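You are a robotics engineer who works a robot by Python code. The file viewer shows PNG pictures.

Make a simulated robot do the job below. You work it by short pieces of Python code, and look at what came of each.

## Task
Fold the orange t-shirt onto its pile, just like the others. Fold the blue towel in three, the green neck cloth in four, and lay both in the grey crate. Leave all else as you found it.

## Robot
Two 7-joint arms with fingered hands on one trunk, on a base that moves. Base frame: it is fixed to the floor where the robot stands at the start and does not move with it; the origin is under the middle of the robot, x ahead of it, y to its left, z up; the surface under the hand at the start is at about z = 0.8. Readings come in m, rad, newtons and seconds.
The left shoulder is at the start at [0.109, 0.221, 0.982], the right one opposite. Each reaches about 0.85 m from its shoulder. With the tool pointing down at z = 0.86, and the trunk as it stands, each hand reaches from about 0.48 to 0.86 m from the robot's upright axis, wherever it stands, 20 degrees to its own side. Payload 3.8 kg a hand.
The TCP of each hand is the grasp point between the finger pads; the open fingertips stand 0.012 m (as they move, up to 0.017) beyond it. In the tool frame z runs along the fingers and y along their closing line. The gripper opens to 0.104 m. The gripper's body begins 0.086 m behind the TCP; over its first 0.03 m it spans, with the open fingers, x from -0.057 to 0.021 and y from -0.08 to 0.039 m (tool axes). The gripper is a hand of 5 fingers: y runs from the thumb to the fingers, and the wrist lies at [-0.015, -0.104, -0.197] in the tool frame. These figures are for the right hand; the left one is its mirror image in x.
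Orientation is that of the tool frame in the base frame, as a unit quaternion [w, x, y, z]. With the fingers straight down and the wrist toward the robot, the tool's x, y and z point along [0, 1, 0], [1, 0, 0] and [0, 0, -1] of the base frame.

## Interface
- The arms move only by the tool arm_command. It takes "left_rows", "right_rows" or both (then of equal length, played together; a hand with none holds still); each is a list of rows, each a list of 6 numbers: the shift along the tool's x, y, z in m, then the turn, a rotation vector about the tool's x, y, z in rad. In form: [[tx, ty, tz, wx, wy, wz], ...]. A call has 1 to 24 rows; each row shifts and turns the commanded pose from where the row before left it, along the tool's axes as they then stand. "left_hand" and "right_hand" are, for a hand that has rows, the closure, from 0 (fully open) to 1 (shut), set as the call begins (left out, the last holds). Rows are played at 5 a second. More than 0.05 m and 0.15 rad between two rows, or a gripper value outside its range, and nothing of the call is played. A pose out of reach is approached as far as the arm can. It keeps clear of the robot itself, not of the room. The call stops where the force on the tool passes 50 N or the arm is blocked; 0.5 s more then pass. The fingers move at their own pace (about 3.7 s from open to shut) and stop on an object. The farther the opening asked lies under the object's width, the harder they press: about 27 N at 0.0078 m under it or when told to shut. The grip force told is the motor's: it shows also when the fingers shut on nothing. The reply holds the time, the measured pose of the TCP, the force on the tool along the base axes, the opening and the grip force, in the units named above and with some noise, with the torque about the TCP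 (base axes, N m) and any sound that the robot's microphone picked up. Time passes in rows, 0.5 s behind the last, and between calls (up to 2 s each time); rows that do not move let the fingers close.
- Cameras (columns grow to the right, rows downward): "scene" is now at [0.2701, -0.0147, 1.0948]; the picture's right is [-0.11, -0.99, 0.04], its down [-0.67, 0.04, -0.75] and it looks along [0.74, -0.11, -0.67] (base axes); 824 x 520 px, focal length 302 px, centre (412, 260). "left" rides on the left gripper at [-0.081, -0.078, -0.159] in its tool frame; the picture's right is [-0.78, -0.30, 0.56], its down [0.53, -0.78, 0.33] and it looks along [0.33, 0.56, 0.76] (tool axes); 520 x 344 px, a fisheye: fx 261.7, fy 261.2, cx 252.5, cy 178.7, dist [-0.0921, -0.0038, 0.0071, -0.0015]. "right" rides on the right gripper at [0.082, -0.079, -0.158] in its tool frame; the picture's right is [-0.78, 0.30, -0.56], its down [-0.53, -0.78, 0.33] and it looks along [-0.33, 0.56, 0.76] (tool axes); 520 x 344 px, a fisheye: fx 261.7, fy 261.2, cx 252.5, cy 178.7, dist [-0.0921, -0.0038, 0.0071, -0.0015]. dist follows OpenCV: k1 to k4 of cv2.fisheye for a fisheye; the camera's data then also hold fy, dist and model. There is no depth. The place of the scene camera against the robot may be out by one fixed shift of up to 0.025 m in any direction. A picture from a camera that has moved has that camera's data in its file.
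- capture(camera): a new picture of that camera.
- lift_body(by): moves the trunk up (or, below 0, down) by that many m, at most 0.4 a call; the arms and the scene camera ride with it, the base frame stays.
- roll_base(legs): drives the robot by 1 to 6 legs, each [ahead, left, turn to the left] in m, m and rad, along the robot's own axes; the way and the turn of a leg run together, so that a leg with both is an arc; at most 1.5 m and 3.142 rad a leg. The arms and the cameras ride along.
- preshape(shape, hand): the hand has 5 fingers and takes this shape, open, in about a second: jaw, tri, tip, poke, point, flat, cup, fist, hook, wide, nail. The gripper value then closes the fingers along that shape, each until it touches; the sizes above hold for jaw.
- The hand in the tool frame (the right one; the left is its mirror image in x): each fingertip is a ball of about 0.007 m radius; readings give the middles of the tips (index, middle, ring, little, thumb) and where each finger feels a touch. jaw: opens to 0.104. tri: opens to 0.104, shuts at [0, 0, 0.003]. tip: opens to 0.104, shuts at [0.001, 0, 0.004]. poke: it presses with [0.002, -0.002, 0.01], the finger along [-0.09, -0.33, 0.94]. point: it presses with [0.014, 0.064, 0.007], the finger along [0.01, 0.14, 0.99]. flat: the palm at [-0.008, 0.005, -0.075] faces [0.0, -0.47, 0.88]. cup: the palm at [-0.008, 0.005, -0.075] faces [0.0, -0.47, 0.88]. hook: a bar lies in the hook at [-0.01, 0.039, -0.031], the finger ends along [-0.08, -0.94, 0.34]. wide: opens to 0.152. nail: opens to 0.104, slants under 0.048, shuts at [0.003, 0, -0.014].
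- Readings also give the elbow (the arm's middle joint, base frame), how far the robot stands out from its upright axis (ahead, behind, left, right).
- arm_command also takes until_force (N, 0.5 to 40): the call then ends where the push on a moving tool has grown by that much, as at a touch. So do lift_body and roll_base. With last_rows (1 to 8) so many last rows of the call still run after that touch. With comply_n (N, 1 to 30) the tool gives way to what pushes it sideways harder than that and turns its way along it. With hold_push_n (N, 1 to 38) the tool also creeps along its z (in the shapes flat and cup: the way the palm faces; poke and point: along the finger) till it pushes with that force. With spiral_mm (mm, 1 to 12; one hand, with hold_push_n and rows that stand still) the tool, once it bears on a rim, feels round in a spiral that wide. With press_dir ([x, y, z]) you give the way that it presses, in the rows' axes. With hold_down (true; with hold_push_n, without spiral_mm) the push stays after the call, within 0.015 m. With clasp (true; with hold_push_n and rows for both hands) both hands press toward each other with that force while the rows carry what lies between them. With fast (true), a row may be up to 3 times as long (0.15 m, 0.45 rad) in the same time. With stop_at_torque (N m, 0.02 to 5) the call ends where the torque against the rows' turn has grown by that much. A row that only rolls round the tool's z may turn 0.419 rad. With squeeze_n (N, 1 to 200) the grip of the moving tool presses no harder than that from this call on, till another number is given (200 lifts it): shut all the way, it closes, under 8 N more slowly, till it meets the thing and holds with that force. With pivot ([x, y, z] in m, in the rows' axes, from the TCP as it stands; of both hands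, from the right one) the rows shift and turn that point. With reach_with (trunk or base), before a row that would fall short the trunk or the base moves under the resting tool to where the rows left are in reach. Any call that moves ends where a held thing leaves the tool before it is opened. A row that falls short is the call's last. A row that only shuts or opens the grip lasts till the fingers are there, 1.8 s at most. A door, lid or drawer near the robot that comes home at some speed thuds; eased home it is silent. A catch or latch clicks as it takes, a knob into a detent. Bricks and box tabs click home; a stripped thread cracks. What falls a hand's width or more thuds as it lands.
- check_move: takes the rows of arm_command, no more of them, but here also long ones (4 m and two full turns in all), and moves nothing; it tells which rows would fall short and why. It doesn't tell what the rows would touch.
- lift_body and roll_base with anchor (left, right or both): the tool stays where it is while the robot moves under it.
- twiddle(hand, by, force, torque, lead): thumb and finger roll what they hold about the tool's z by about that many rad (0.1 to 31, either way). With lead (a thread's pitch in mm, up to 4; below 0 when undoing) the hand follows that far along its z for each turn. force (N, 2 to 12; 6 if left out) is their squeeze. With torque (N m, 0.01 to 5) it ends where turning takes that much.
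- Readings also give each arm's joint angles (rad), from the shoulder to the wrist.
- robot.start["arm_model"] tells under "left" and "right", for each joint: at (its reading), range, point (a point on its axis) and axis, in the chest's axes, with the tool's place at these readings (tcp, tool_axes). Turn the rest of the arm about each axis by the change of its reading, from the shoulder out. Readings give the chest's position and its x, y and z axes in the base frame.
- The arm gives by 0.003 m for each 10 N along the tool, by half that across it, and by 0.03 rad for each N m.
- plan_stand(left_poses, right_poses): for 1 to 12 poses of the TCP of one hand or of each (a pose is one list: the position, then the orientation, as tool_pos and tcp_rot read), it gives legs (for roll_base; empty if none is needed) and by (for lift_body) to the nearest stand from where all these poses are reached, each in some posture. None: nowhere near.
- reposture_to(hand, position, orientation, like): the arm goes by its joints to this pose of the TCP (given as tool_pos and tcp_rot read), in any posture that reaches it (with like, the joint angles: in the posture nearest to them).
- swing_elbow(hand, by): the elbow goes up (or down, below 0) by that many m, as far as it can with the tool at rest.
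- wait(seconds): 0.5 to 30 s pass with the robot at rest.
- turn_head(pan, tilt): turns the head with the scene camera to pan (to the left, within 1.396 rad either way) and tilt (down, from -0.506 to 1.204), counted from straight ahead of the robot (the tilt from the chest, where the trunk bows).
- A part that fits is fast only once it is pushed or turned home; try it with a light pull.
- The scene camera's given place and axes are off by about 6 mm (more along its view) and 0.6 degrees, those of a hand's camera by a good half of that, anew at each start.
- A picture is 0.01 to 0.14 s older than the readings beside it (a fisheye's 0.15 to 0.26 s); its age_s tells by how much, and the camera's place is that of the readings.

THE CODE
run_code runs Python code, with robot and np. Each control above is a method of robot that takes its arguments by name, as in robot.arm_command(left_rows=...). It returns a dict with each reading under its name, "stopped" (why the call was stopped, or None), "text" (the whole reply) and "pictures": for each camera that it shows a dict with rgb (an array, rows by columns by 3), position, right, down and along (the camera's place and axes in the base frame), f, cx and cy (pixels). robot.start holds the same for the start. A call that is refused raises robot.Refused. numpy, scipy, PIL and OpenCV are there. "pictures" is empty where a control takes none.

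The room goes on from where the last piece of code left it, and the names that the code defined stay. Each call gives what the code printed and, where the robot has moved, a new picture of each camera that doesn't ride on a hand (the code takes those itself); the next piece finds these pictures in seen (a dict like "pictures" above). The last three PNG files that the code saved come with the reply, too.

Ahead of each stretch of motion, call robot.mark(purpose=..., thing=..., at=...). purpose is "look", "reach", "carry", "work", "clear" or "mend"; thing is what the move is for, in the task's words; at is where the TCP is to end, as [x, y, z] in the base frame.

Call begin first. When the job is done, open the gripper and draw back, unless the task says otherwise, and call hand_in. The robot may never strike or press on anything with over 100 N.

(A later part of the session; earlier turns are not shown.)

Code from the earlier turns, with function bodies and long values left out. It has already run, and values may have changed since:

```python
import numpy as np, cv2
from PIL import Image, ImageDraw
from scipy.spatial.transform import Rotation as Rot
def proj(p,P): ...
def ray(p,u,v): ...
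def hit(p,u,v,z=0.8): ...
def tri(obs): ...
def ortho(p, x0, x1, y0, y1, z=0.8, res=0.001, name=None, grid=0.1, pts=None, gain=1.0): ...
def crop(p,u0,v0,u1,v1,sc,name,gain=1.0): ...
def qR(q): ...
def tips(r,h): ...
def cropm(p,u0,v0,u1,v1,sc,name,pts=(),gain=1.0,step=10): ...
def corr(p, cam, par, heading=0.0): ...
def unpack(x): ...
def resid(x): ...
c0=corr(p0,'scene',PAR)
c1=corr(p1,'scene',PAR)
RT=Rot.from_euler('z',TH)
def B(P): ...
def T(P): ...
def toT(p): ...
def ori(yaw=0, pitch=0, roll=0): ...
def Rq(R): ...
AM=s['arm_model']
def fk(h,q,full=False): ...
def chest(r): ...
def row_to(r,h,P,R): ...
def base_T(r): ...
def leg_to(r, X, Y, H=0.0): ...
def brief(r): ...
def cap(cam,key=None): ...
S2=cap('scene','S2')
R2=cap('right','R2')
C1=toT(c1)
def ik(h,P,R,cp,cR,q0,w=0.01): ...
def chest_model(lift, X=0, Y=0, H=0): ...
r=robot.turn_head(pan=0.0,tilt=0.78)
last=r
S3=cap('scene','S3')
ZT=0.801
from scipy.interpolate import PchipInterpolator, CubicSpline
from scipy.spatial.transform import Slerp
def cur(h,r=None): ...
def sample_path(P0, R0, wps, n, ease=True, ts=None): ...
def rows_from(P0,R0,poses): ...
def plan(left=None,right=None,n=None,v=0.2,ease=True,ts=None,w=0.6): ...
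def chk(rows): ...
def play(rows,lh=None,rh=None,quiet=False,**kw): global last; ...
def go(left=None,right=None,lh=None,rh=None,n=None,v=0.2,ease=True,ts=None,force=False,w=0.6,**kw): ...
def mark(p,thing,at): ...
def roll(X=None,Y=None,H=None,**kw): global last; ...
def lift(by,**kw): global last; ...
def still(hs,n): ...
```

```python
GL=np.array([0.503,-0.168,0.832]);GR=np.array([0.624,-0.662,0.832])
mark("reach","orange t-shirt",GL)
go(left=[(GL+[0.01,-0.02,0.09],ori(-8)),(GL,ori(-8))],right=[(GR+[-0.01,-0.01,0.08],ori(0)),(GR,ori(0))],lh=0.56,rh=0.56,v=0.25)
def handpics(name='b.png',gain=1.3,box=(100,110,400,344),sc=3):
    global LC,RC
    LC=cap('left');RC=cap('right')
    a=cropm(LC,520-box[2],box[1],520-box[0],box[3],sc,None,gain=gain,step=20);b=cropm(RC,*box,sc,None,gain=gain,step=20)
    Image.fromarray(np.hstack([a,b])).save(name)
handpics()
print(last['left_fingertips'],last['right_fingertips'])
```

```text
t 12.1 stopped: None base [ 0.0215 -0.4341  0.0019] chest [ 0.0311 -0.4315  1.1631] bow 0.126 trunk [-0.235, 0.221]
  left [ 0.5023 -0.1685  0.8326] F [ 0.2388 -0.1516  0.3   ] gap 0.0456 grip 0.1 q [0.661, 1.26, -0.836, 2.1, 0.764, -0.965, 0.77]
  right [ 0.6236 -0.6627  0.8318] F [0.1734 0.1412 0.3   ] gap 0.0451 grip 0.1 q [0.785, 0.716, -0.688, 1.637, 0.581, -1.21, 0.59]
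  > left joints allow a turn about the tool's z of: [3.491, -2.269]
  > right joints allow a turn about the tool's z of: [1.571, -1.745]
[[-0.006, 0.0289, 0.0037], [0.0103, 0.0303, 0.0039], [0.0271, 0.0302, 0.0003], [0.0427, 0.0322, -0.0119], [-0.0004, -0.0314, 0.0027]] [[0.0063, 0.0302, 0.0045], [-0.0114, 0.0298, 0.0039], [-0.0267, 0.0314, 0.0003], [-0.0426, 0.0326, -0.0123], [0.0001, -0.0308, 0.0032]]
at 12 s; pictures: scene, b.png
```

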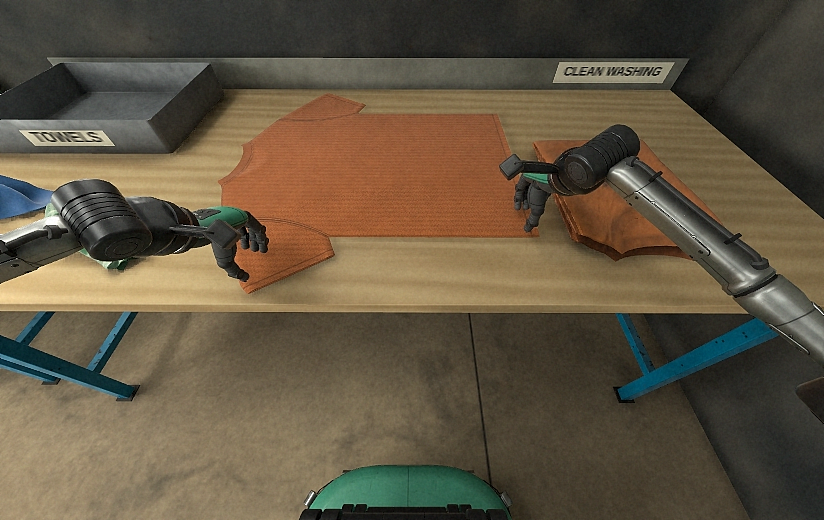

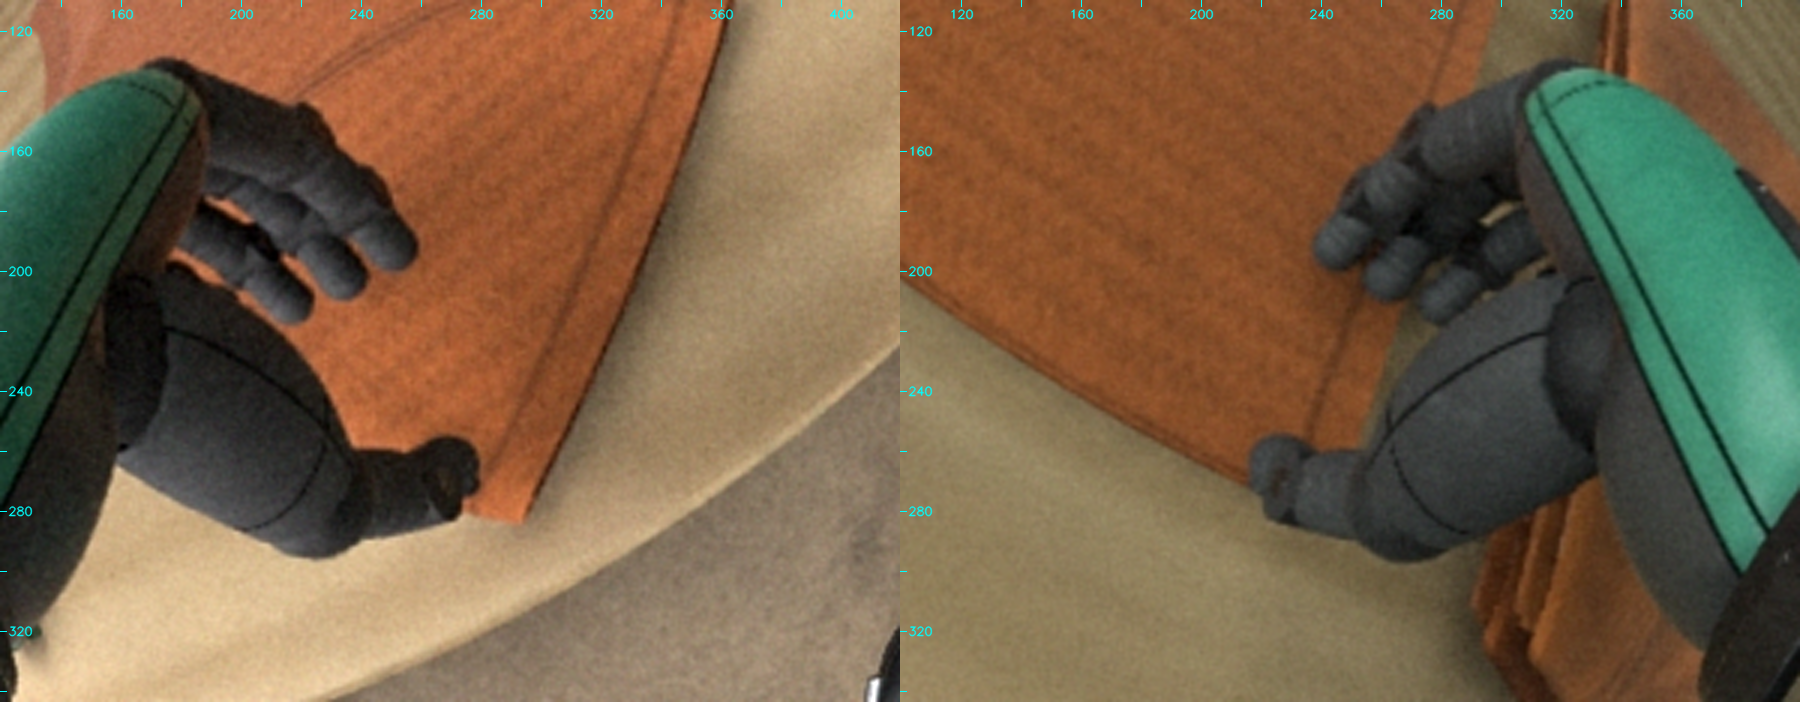

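```python
def tipsT(h,r=None): return T(tips(r or last,h))
def land(hs=('left','right'),z=None,name='b.png',half=0.1,gain=1.3):
    ims=[]
    for h in hs:
        C=cap(h);P,_=cur(h)
        ortho(C,P[0]-half,P[0]+half,P[1]-half,P[1]+half,z=z or ZT+0.002,res=half/320,name='tmp.png',grid=0.02 if half<0.15 else 0.05,pts=tipsT(h),gain=gain)
        ims.append(np.array(Image.open('tmp.png'))[:638,:638])
    import os; os.remove('tmp.png')
    Image.fromarray(np.hstack(ims)).save(name)
land()
```

```text
at 12 s; pictures: b.png
```

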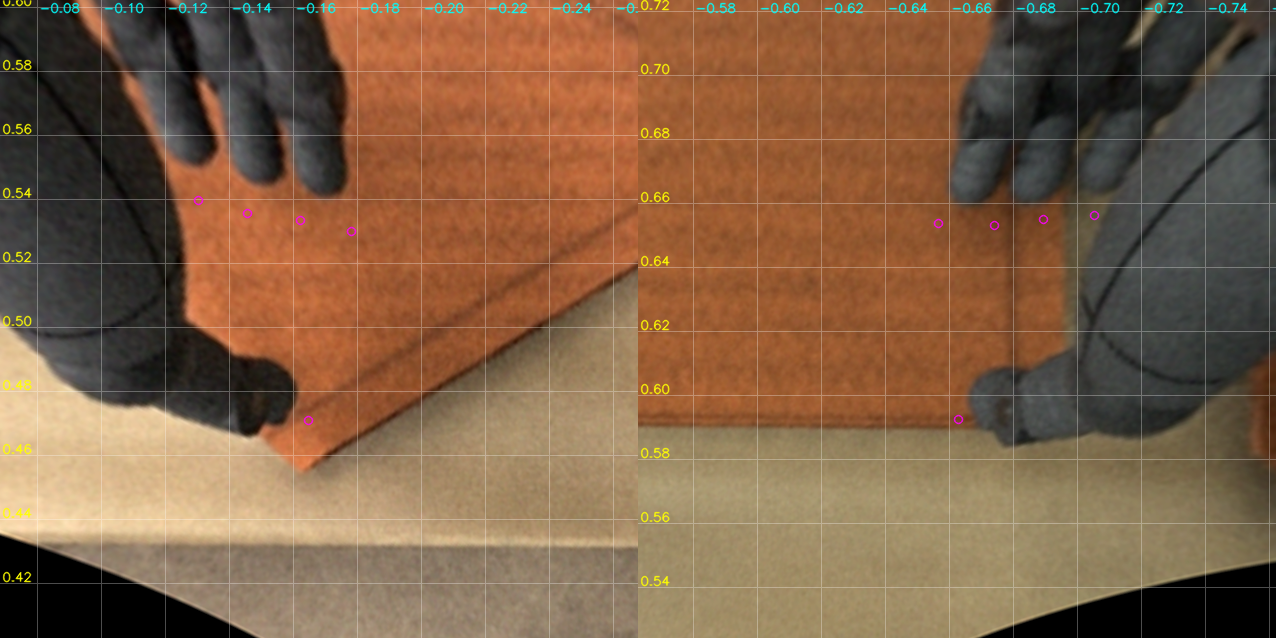

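```python
mark("reach","orange t-shirt",[0.504,-0.168,0.813])
rows=plan(left=[([0.504,-0.168,0.820],None)],right=[([0.628,-0.662,0.820],None)],n=2,ease=False)
for h in rows: rows[h]+= [[0.0]*6]*3
play(rows,hold_push_n=6)
land()
```

```text
t 13.6 stopped: None base [ 0.0215 -0.4341  0.0019] chest [ 0.0298 -0.4315  1.1634] bow 0.125 trunk [-0.235, 0.221]
  left [ 0.504  -0.1681  0.8103] F [ 0.2606 -0.2491  4.5   ] gap 0.0456 grip 0.0 q [0.63, 1.229, -0.855, 2.054, 0.714, -0.925, 0.773]
  right [ 0.6283 -0.6615  0.8165] F [-0.8025 -0.0769  6.8   ] gap 0.0456 grip 0.1 q [0.775, 0.693, -0.7, 1.592, 0.557, -1.164, 0.586]
  > left joints allow a turn about the tool's z of: [3.491, -1.396]
  > right joints allow a turn about the tool's z of: [2.094, -1.745]
at 14 s; pictures: scene, b.png
```

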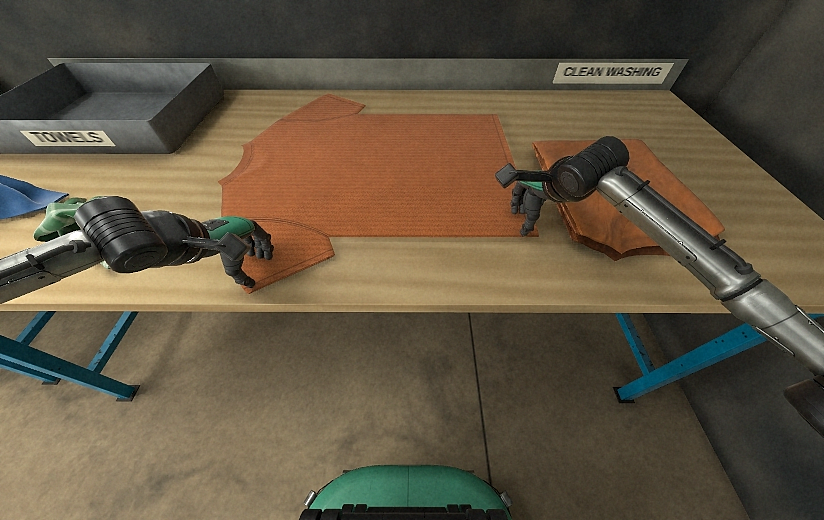

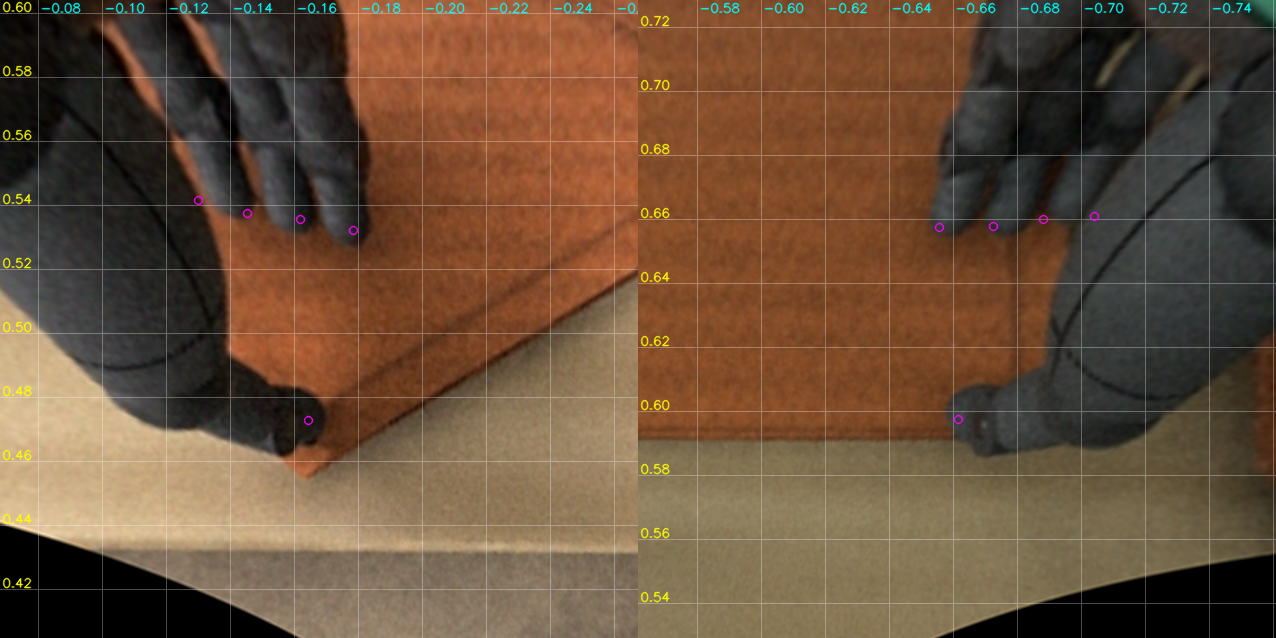

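```python
play(still(['left','right'],9),lh=1,rh=1,hold_push_n=7)
print(last['text'])
handpics()
```

```text
t 17.6 stopped: None base [ 0.0215 -0.4341  0.0019] chest [ 0.0296 -0.4316  1.1633] bow 0.125 trunk [-0.235, 0.221]
  left [ 0.5043 -0.1689  0.8107] F [-0.5637 -0.2285  7.    ] gap 0.0 grip 27.2 q [0.632, 1.227, -0.853, 2.056, 0.712, -0.927, 0.773]
  right [ 0.6276 -0.6617  0.8175] F [-0.0103 -0.4122  7.    ] gap 0.0 grip 27.1 q [0.777, 0.693, -0.698, 1.593, 0.559, -1.169, 0.585]
  > left joints allow a turn about the tool's z of: [3.491, -1.396]
  > right joints allow a turn about the tool's z of: [2.094, -1.745]
clock: 17.6
left_tool_pos: [0.4553, -0.2748, 0.8107]
left_tcp_rot: [0.002, 0.821, 0.571, 0.0]
left_wrist_force: [-0.6, -0.1, 7.0]
left_mean force: [-0.4, -0.12, 6.91]
left_ft_torque: [0.04, 0.04, 0.02]
left_finger_gap: 0.0
left_grasp_force: 27.2
left_shape: jaw
left_fingertips: [[-0.0055, 0.0043, 0.0059], [0.0089, 0.0031, 0.004], [0.027, 0.0004, 0.0008], [0.0413, 0.0018, -0.0129], [0.0005, -0.0084, 0.0044]]
left_joint angles: [0.632, 1.227, -0.853, 2.056, 0.712, -0.927, 0.773]
left_elbow: [0.154, 0.0238, 1.0631]
right_tool_pos: [0.4681, -0.7827, 0.8175]
right_tcp_rot: [0.002, 0.78, 0.625, 0.0]
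right_wrist_force: [-0.1, -0.4, 7.0]
right_mean force: [-0.19, 0.04, 7.04]
right_ft_torque: [-0.03, 0.04, -0.02]
right_finger_gap: 0.0
right_grasp_force: 27.1
right_shape: jaw
right_fingertips: [[0.0083, 0.0048, 0.0054], [-0.0073, 0.0038, 0.0036], [-0.027, 0.0008, 0.0003], [-0.0429, 0.0011, -0.0129], [0.0009, -0.0086, 0.0038]]
right_joint angles: [0.777, 0.693, -0.698, 1.593, 0.559, -1.169, 0.585]
right_elbow: [0.0461, -0.855, 0.983]
left joints allow a turn about the tool's z of: [3.491, -1.396]
right joints allow a turn about the tool's z of: [2.094, -1.745]
trunk travel left (down, up): [-0.235, 0.221]
robot x, y, heading: [-0.0737, -0.4283, -0.218]
stands out: [0.65, 0.34, 0.56, 0.47]
chest position: [-0.0653, -0.4277, 1.1633]
chest axes: [[0.9681, -0.2159, -0.1274], [0.2177, 0.976, 0.0001], [0.1243, -0.0278, 0.9919]]
head pan, tilt: [0.002, 0.782]
at 18 s; pictures: scene, b.png
```

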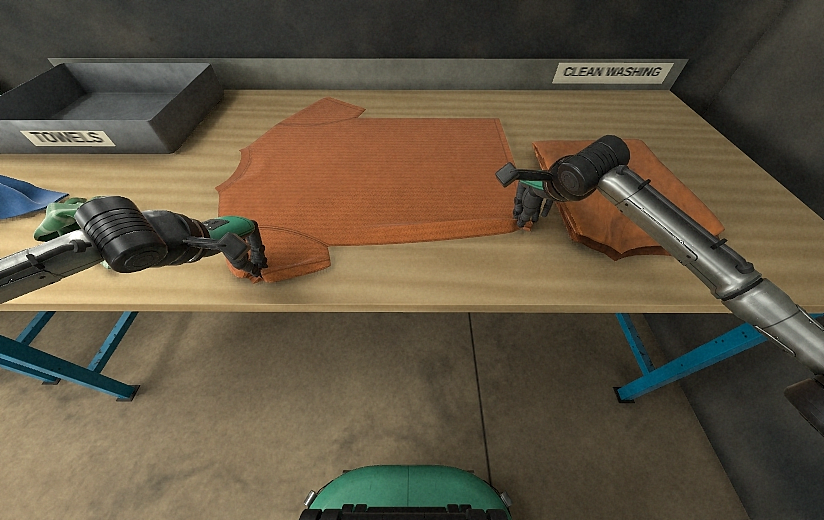

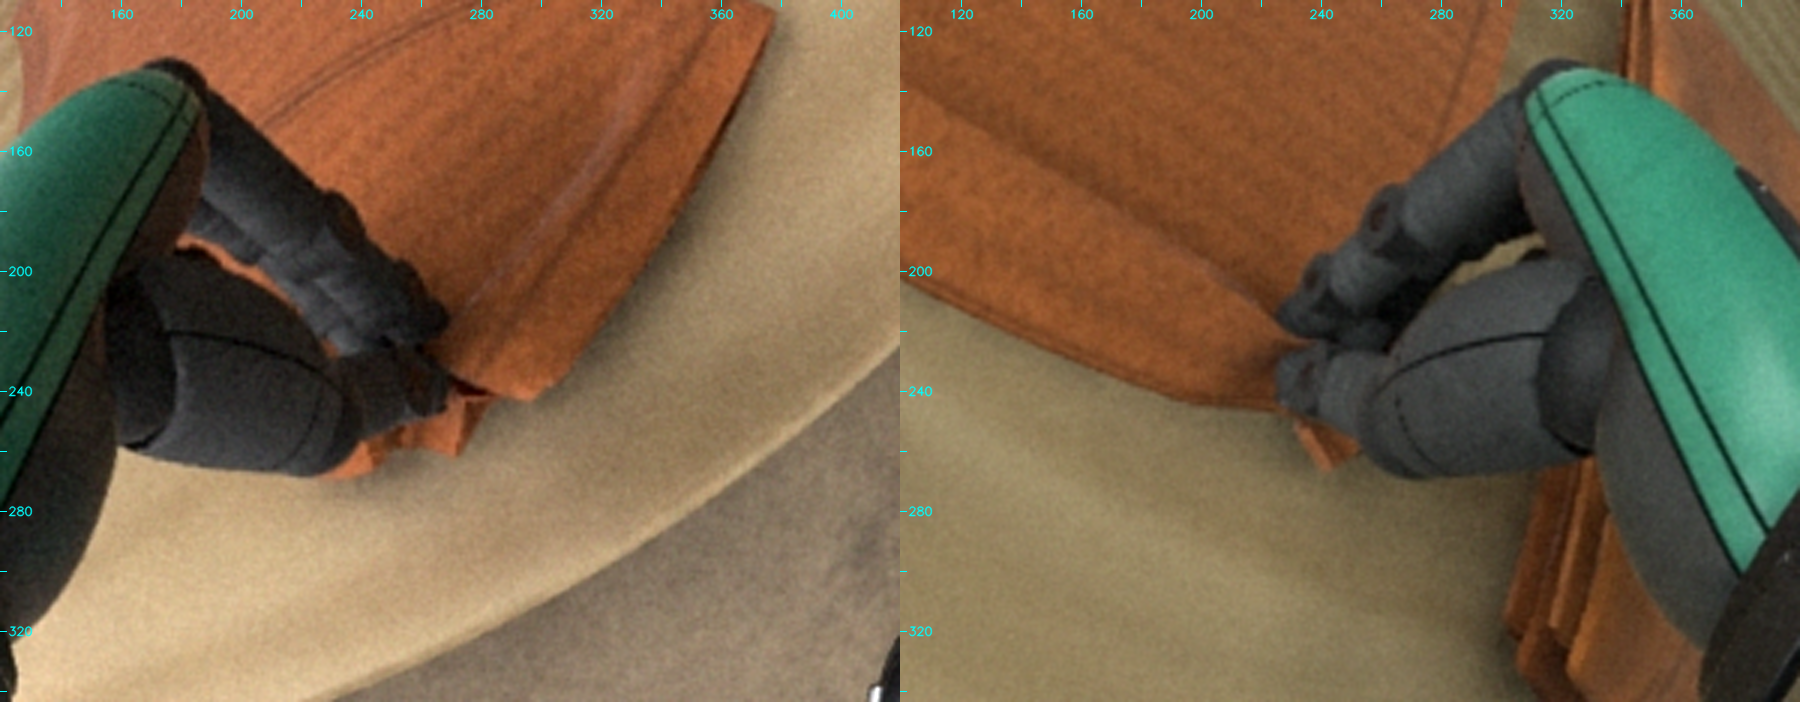

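```python
mark("work","orange t-shirt",[0.44,-0.169,0.84])
go(left=[([0.495,-0.169,0.83],ori(-8,-2)),([0.44,-0.169,0.84],ori(-8,-12))],right=[([0.619,-0.662,0.835],ori(0,-2)),([0.564,-0.662,0.845],ori(0,-12))],v=0.1)
handpics()
def top(box=(0.3,1.3,-1.1,0.2),res=0.001,name='a.png',z=None,grid=0.1,pts=None,gain=1.2,key=None):
    global SC
    SC=cap('scene',key); return ortho(SC,*box,z=z or ZT+0.002,res=res,name=name,grid=grid,pts=pts,gain=gain)
_=top()
```

```text
t 19.1 stopped: None base [ 0.0214 -0.4341  0.0019] chest [ 0.031  -0.4317  1.1631] bow 0.126 trunk [-0.235, 0.221]
  left [ 0.4407 -0.1684  0.837 ] F [ 0.6728 -0.2595  0.    ] gap 0.0 grip 26.8 q [0.672, 1.328, -0.822, 2.199, 0.958, -1.147, 0.726]
  right [ 0.5641 -0.6621  0.8412] F [-0.2388  0.1516  0.3   ] gap 0.0 grip 27.0 q [0.778, 0.761, -0.656, 1.74, 0.733, -1.45, 0.59]
  > left joints allow a turn about the tool's z of: [3.491, -2.269]
  > right joints allow a turn about the tool's z of: [2.269, -2.094]
at 20 s; pictures: scene, b.png, a.png
```

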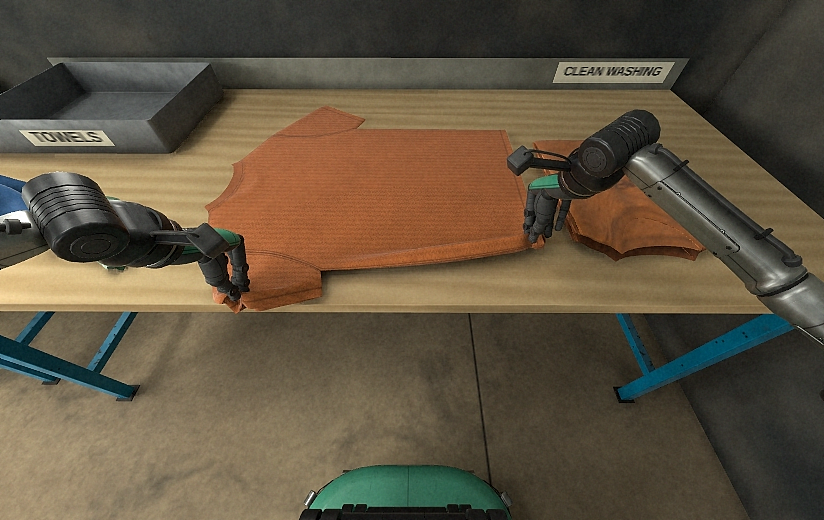

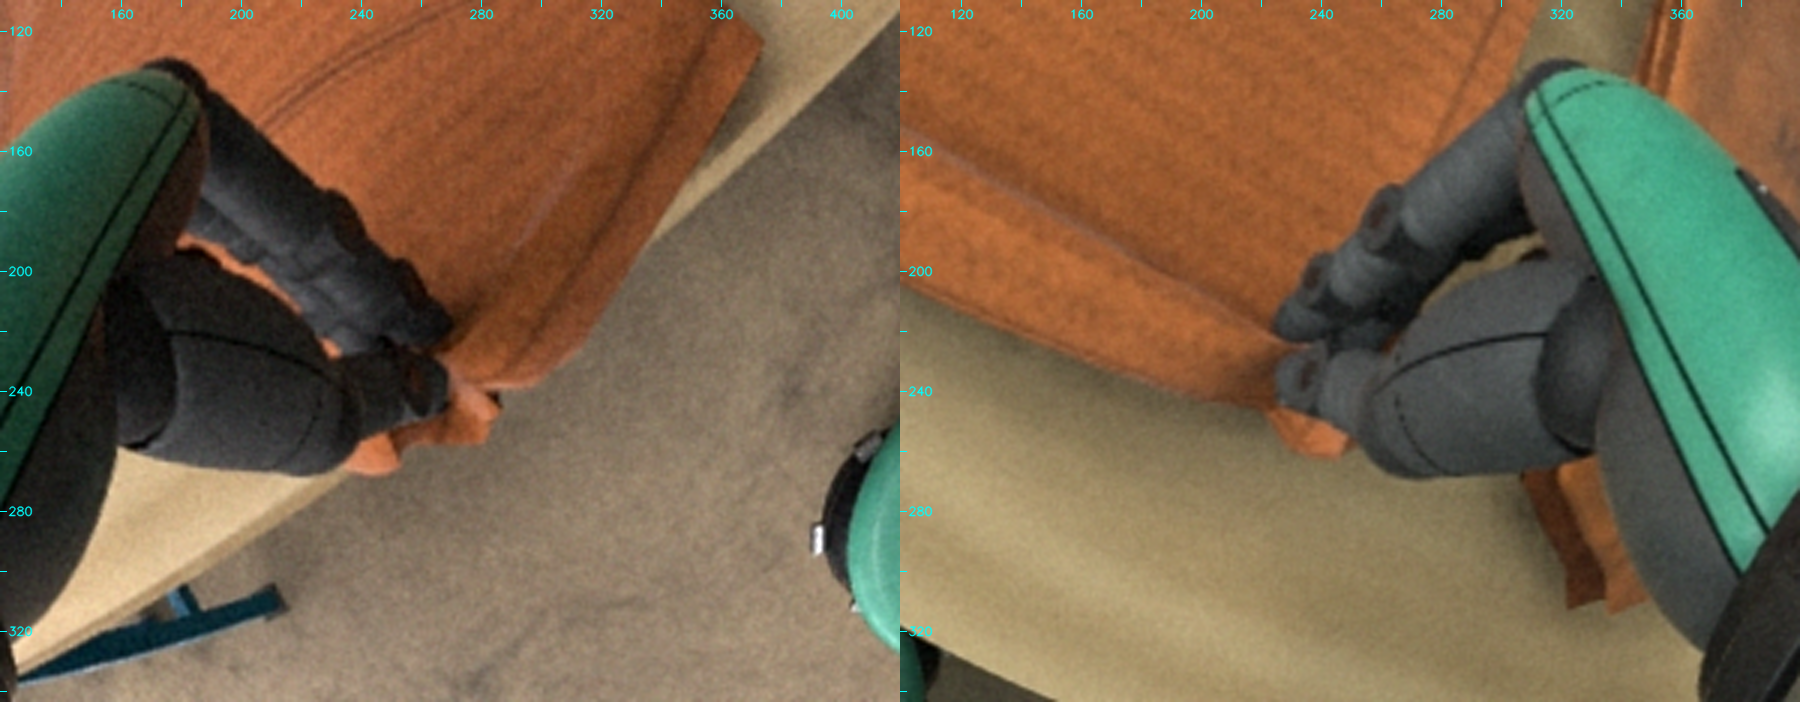

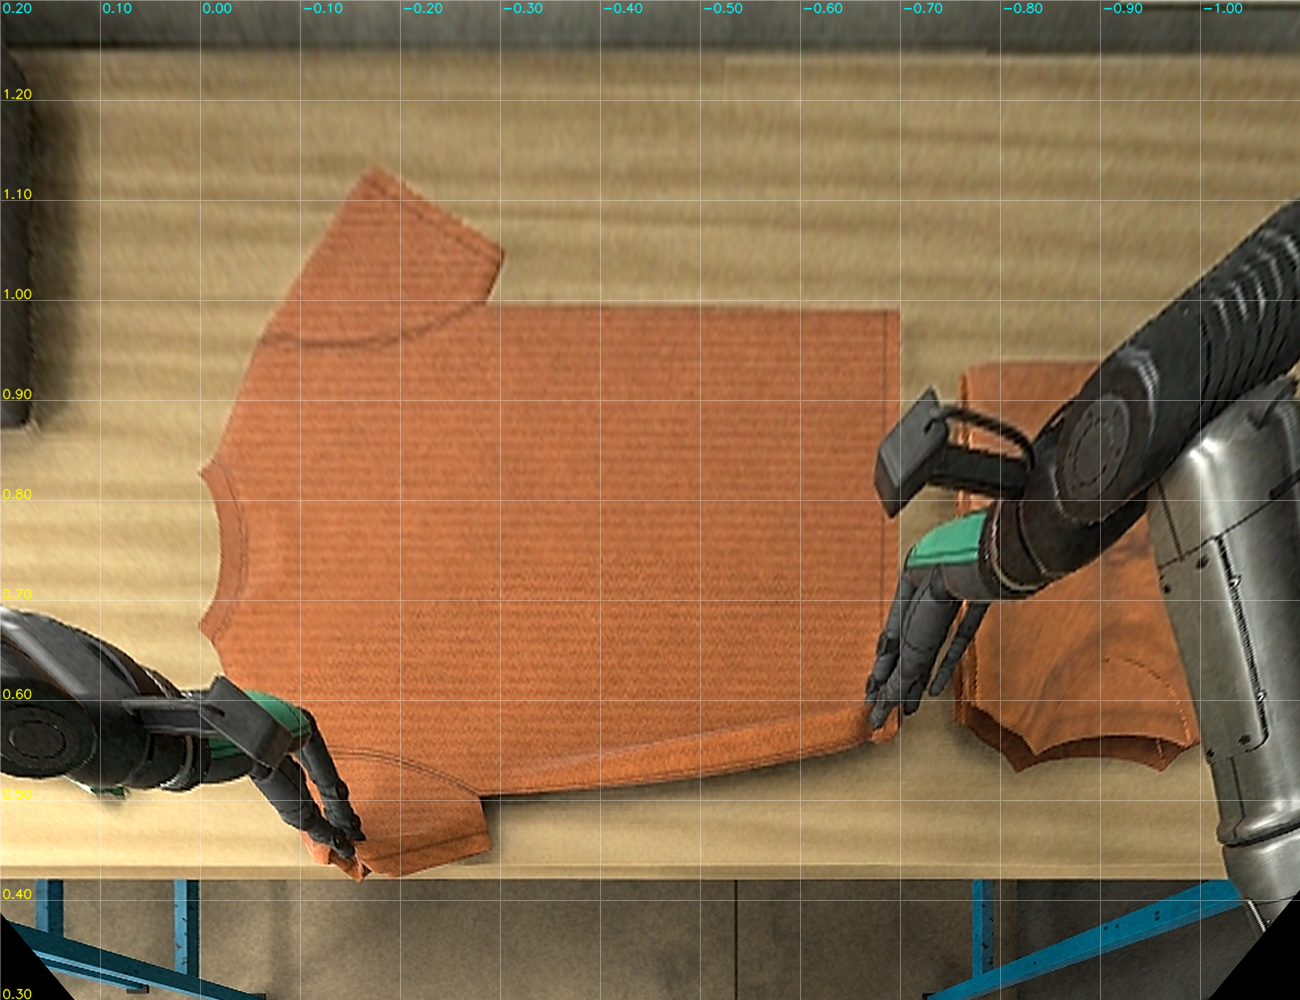

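```python
mark("work","orange t-shirt",[0.325,-0.169,0.845])
go(left=[([0.325,-0.169,0.845],ori(-8,-32))],right=[([0.449,-0.662,0.845],ori(0,-32))],v=0.14)
_=top(box=(0.25,1.15,-1.0,0.15))
```

```text
t 21.4 stopped: None base [ 0.0215 -0.4341  0.0019] chest [ 0.031  -0.4316  1.1631] bow 0.126 trunk [-0.235, 0.221]
  left [ 0.3247 -0.1688  0.8451] F [ 0.5098  0.0115 -0.3   ] gap 0.0 grip 27.0 q [0.646, 1.452, -0.817, 2.36, 1.232, -1.374, 0.752]
  right [ 0.4491 -0.6622  0.845 ] F [ 0.4558 -0.2055 -0.2   ] gap 0.0 grip 26.8 q [0.689, 0.852, -0.607, 1.922, 0.972, -1.761, 0.674]
  > left joints allow a turn about the tool's z of: [3.665, -2.269]
  > right joints allow a turn about the tool's z of: [2.269, -2.269]
at 21 s; pictures: scene, a.png
```

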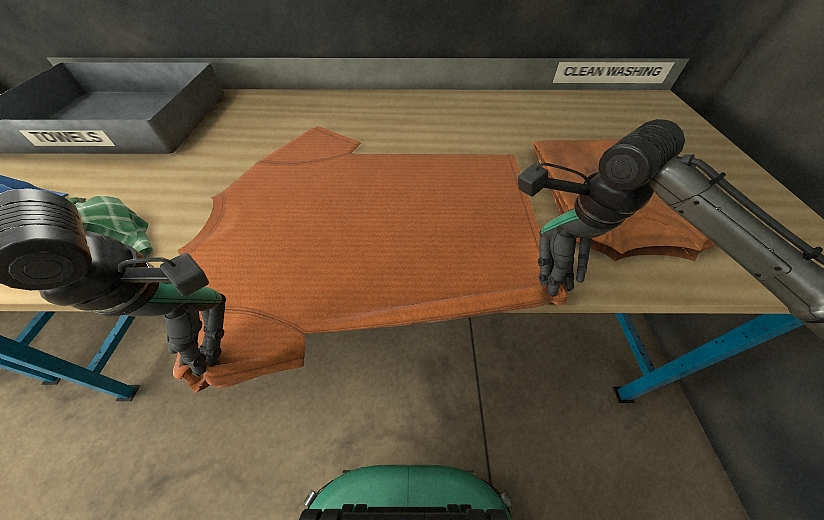

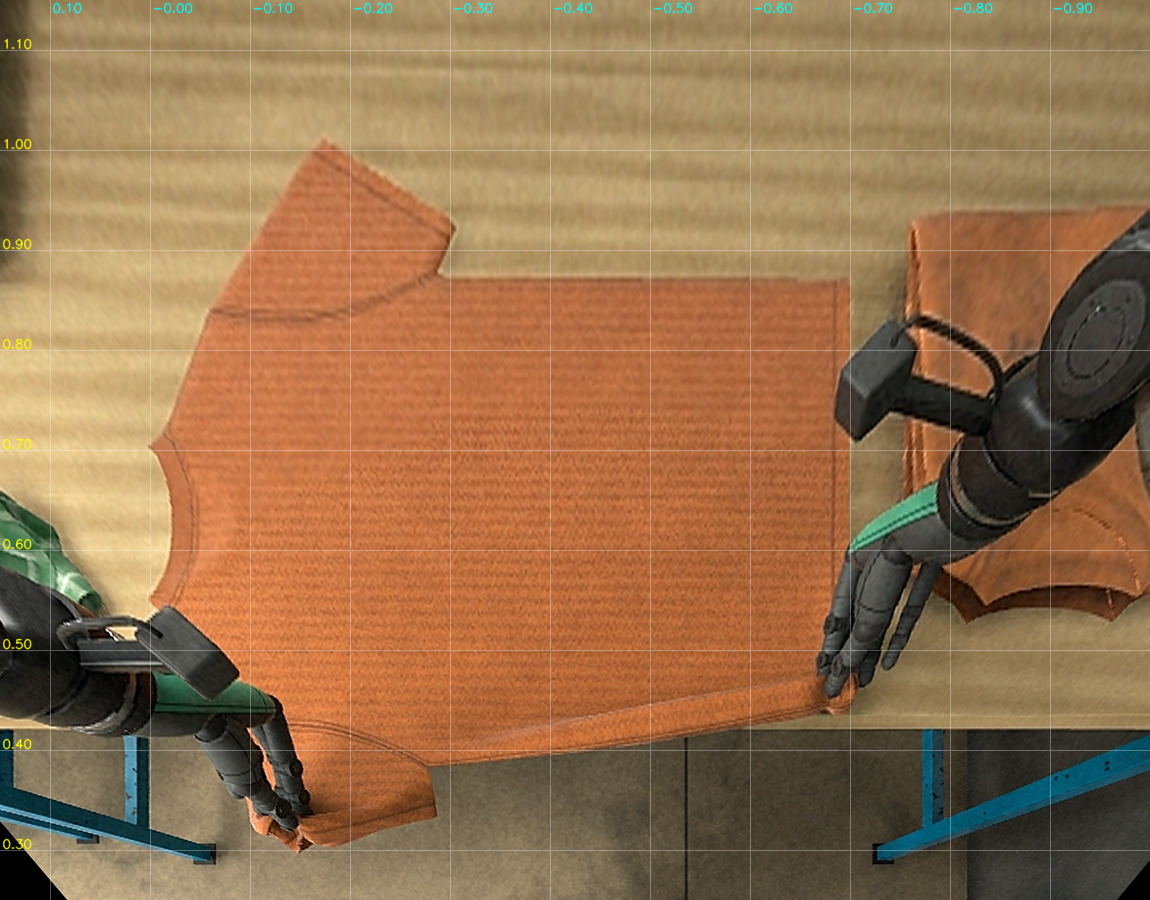

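```python
mark("work","orange t-shirt",[0.65,-0.172,0.835])
go(left=[([0.37,-0.17,0.915],ori(-8,-32)),([0.48,-0.171,0.965],ori(-6,-32)),([0.585,-0.172,0.925],ori(-4,-36))],
   right=[([0.462,-0.663,0.862],ori(0,-34)),([0.495,-0.664,0.875],ori(0,-38)),([0.52,-0.664,0.865],ori(0,-42))],v=0.18,ts=[0.28,0.64,1.0])
handpics(box=(40,40,400,344),sc=2)
cropm(cap('scene'),160,100,660,380,3,'a.png',gain=1.2);
```

```text
t 24.6 stopped: None base [ 0.0215 -0.4341  0.0019] chest [ 0.0308 -0.4316  1.1631] bow 0.126 trunk [-0.235, 0.221]
  left [ 0.5846 -0.1721  0.926 ] F [-0.1412  0.1734 -0.2   ] gap 0.0 grip 27.1 q [1.335, 0.635, -0.96, 1.182, 1.138, -1.777, 0.332]
  right [ 0.5205 -0.6636  0.8653] F [ 0.217 -0.054  0.   ] gap 0.0 grip 27.0 q [1.072, 0.665, -0.834, 1.415, 1.08, -1.845, 0.524]
  > left joints allow a turn about the tool's z of: [1.047, -1.571]
  > right joints allow a turn about the tool's z of: [1.571, -1.396]
at 25 s; pictures: scene, b.png, a.png
```

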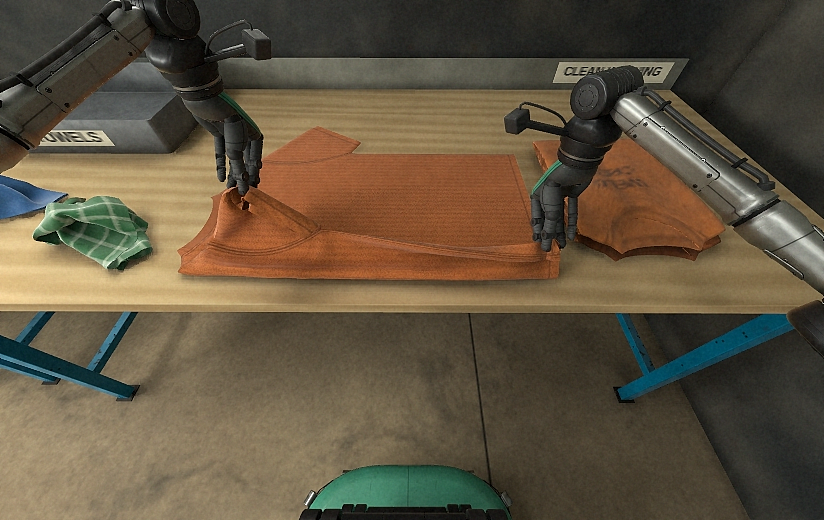

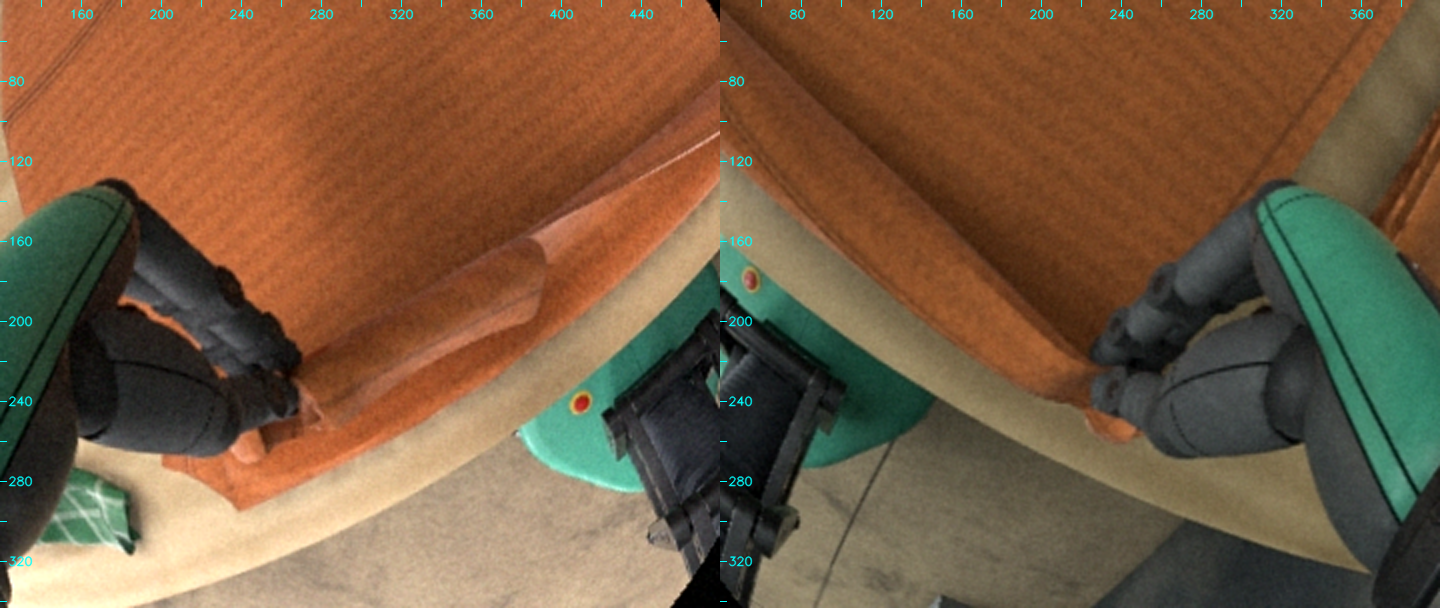

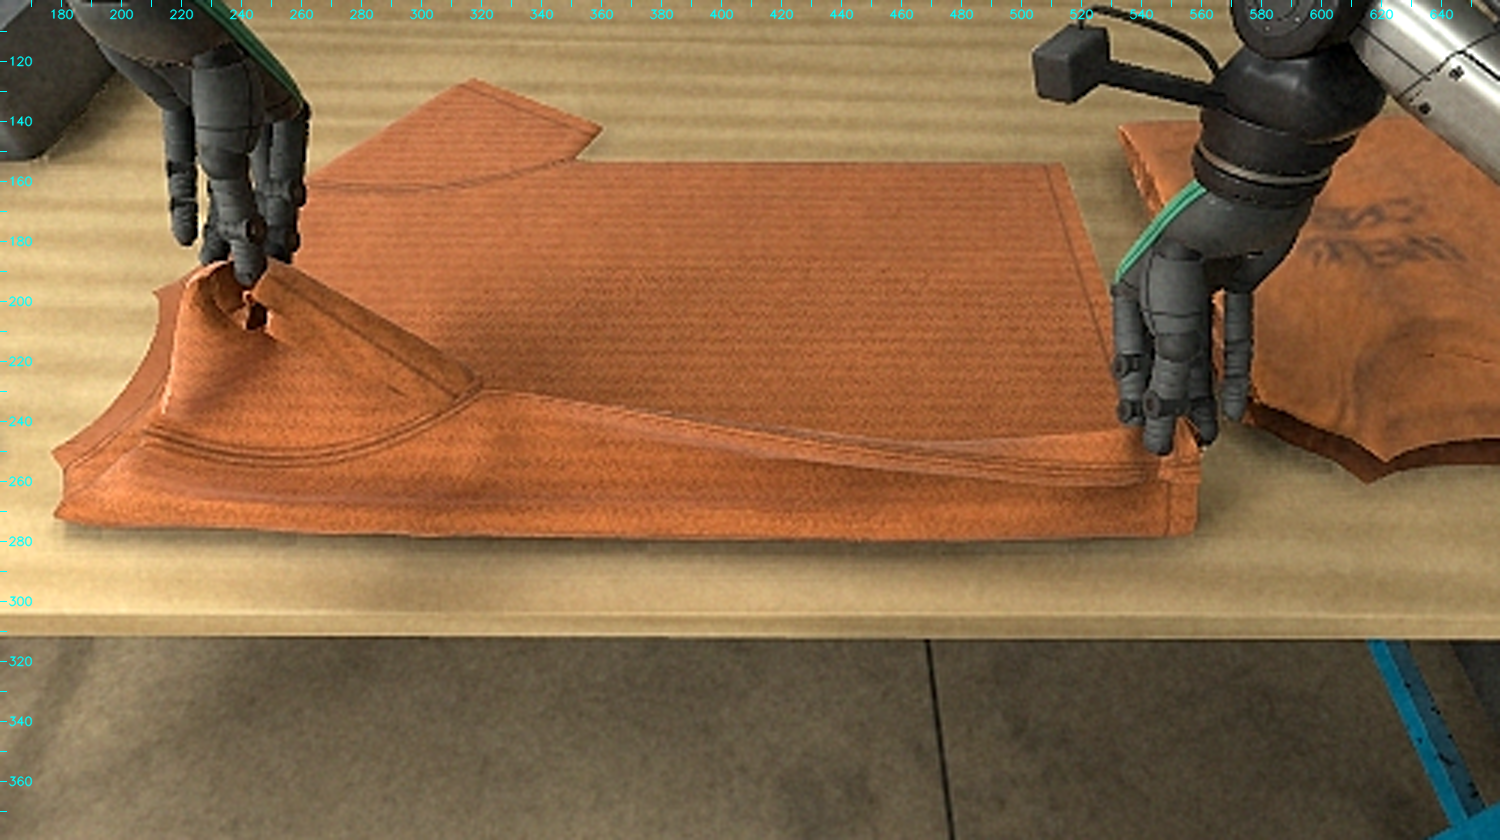

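```python
go(left=[([0.63,-0.172,0.88],ori(-4,-38)),([0.655,-0.172,0.832],ori(-4,-40))],
   right=[([0.53,-0.664,0.848],ori(0,-44)),([0.537,-0.664,0.83],ori(0,-48))],v=0.14,ts=[0.55,1.0])
_=top(box=(0.35,1.05,-0.9,0.1),z=0.808,res=0.0008,grid=0.05)
handpics(box=(40,40,400,344),sc=2)
```

```text
NOT MOVED: left hand would fall short: row 5, 6 (row 5: the arm is stretched; short by 0.014 m and 0.0 rad; the last pose is in reach with the trunk moved by -0.15 m; with reach_with the robot looks for a place from which the rows are in reach)
Traceback (most recent call last):
  File "code21", line 2, in <module>
    go(left=[([0.63,-0.172,0.88],ori(-4,-38)),([0.655,-0.172,0.832],ori(-4,-40))],
    ~~^^^^^^^^^^^^^^^^^^^^^^^^^^^^^^^^^^^^^^^^^^^^^^^^^^^^^^^^^^^^^^^^^^^^^^^^^^^^
  File "code13", line 66, in go
    print('NOT MOVED:',t); raise RuntimeError('reach')
                           ^^^^^^^^^^^^^^^^^^^^^^^^^^^
RuntimeError: reach
at 25 s; pictures: scene
```

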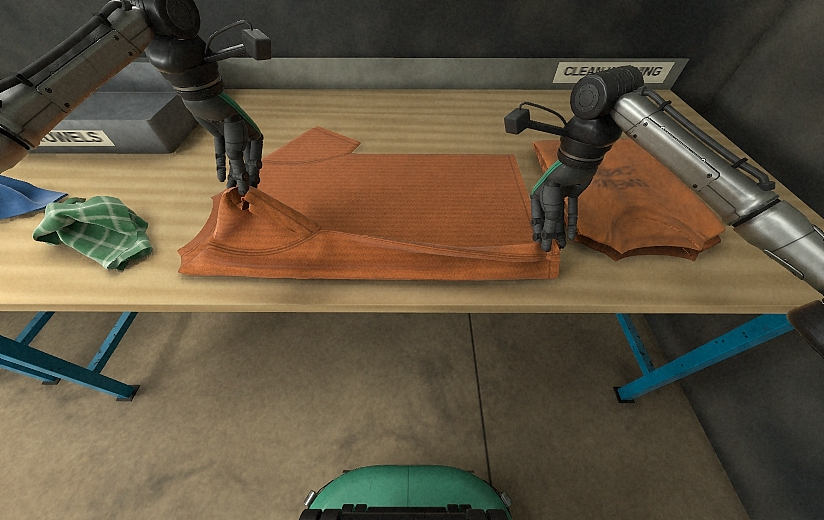

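```python
go(left=[([0.63,-0.172,0.88],ori(-4,-32)),([0.655,-0.172,0.832],ori(-4,-28))],
   right=[([0.53,-0.664,0.848],ori(0,-44)),([0.537,-0.664,0.83],ori(0,-46))],v=0.14,ts=[0.55,1.0])
_=top(box=(0.35,1.05,-0.9,0.1),z=0.808,res=0.0008,grid=0.05)
handpics(box=(40,40,400,344),sc=2)
```

```text
t 27.1 stopped: None base [ 0.0215 -0.4341  0.0019] chest [ 0.031  -0.4318  1.1631] bow 0.126 trunk [-0.235, 0.221]
  left [ 0.6544 -0.1724  0.8321] F [ 0.   0.  -0.1] gap 0.0 grip 27.0 q [1.306, 0.438, -0.991, 0.773, 1.012, -1.424, 0.161]
  right [ 0.5368 -0.6643  0.8298] F [-0.1297 -0.3364 -0.1   ] gap 0.0 grip 27.7 q [1.103, 0.562, -0.881, 1.183, 1.044, -1.808, 0.431]
  > left joints allow a turn about the tool's z of: [0.349, -0.873]
  > right joints allow a turn about the tool's z of: [1.396, -1.047]
at 27 s; pictures: scene, a.png, b.png
```

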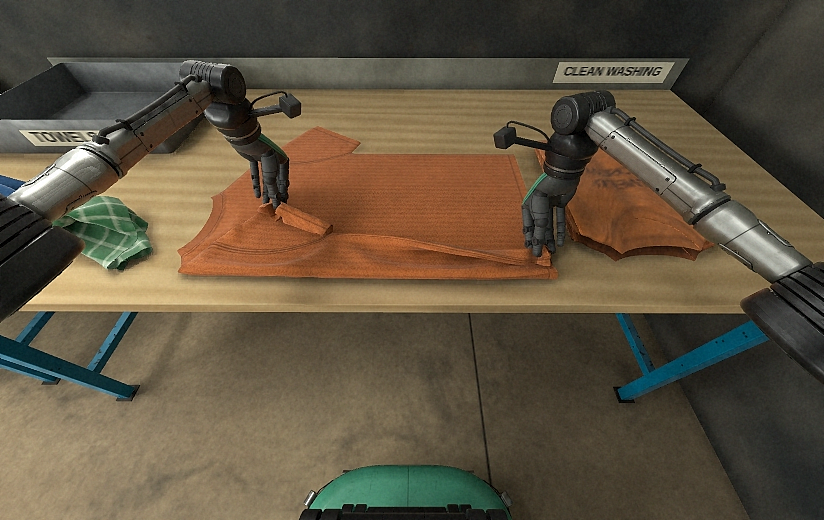

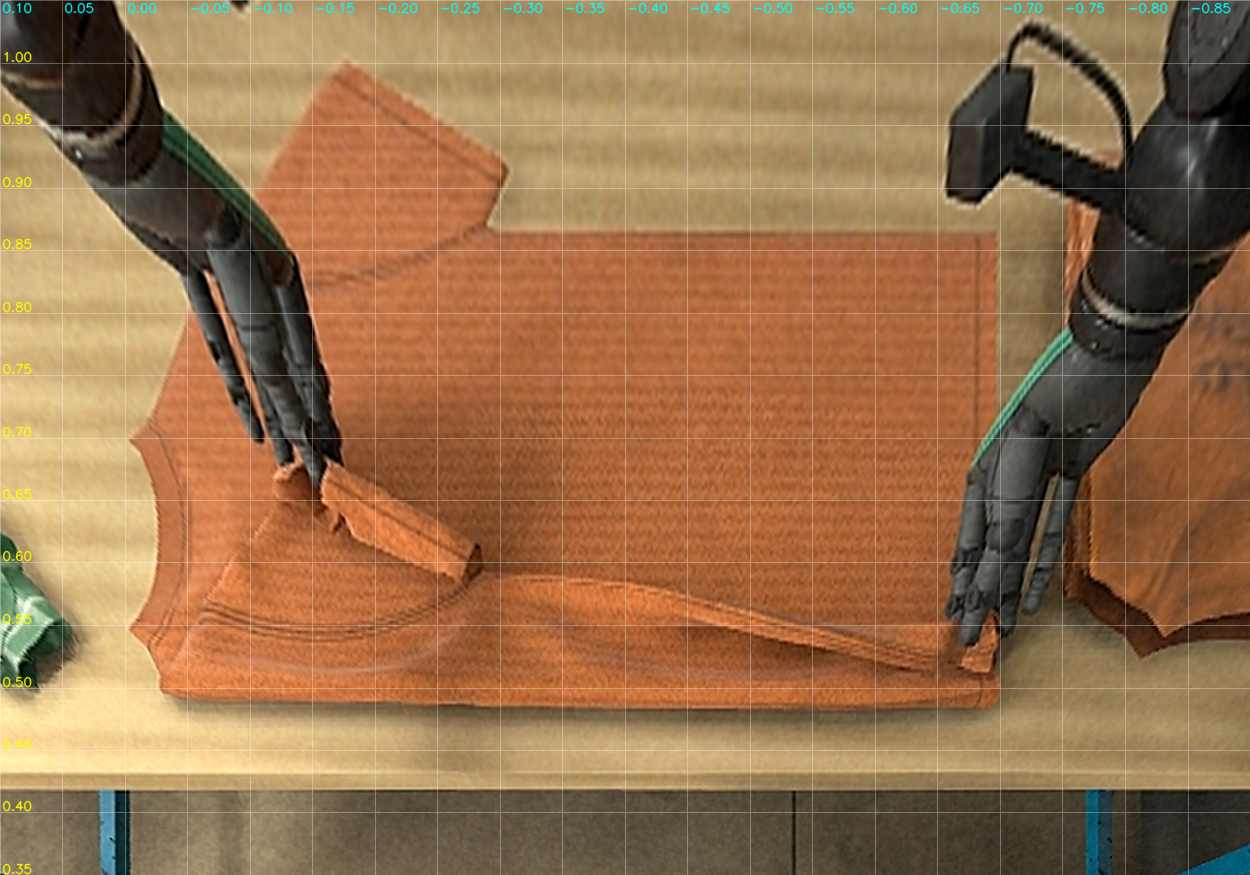

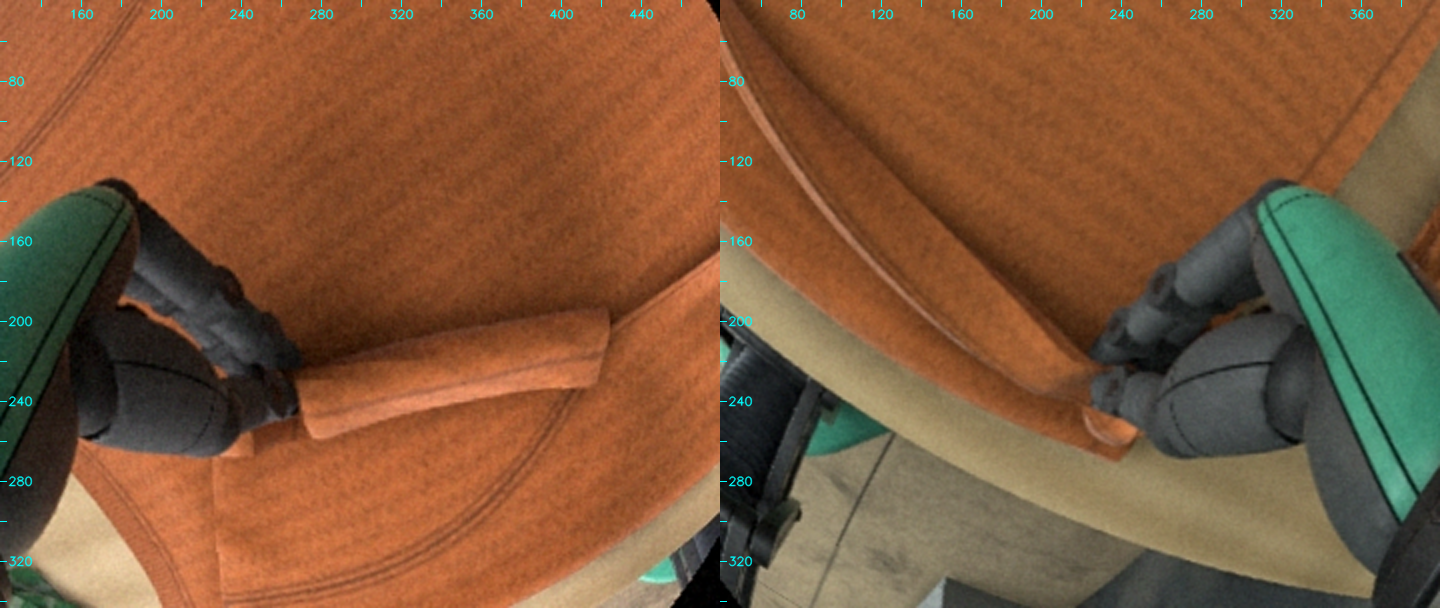

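```python
mark("clear","orange t-shirt",[0.72,-0.172,0.90])
go(left=[([0.66,-0.172,0.833],ori(-4,-27)),([0.685,-0.174,0.838],ori(-4,-18)),([0.72,-0.176,0.90],ori(-4,0))],
   right=[([0.548,-0.664,0.832],ori(0,-45)),([0.58,-0.664,0.84],ori(0,-36)),([0.64,-0.664,0.90],ori(0,-12))],n=12,ts=[0.25,0.6,1.0],ease=False,lh=0.56,rh=0.56)
_=top(box=(0.35,1.05,-0.9,0.1),z=0.806,res=0.0008,grid=0.05)
handpics(box=(40,40,400,344),sc=2)
```

```text
t 30.0 stopped: None base [ 0.0214 -0.4341  0.0019] chest [ 0.0309 -0.4317  1.1632] bow 0.126 trunk [-0.235, 0.221]
  left [ 0.7201 -0.1751  0.8995] F [0. 0. 0.] gap 0.0445 grip 0.1 q [1.251, 0.625, -0.955, 1.147, 0.892, -1.101, 0.346]
  right [ 0.6399 -0.6639  0.8999] F [ 0.0321  0.3146 -0.4   ] gap 0.047 grip 0.0 q [1.121, 0.651, -0.805, 1.41, 0.84, -1.459, 0.487]
  > left joints allow a turn about the tool's z of: [0.873, -1.396]
  > right joints allow a turn about the tool's z of: [1.571, -1.222]
at 30 s; pictures: scene, a.png, b.png
```

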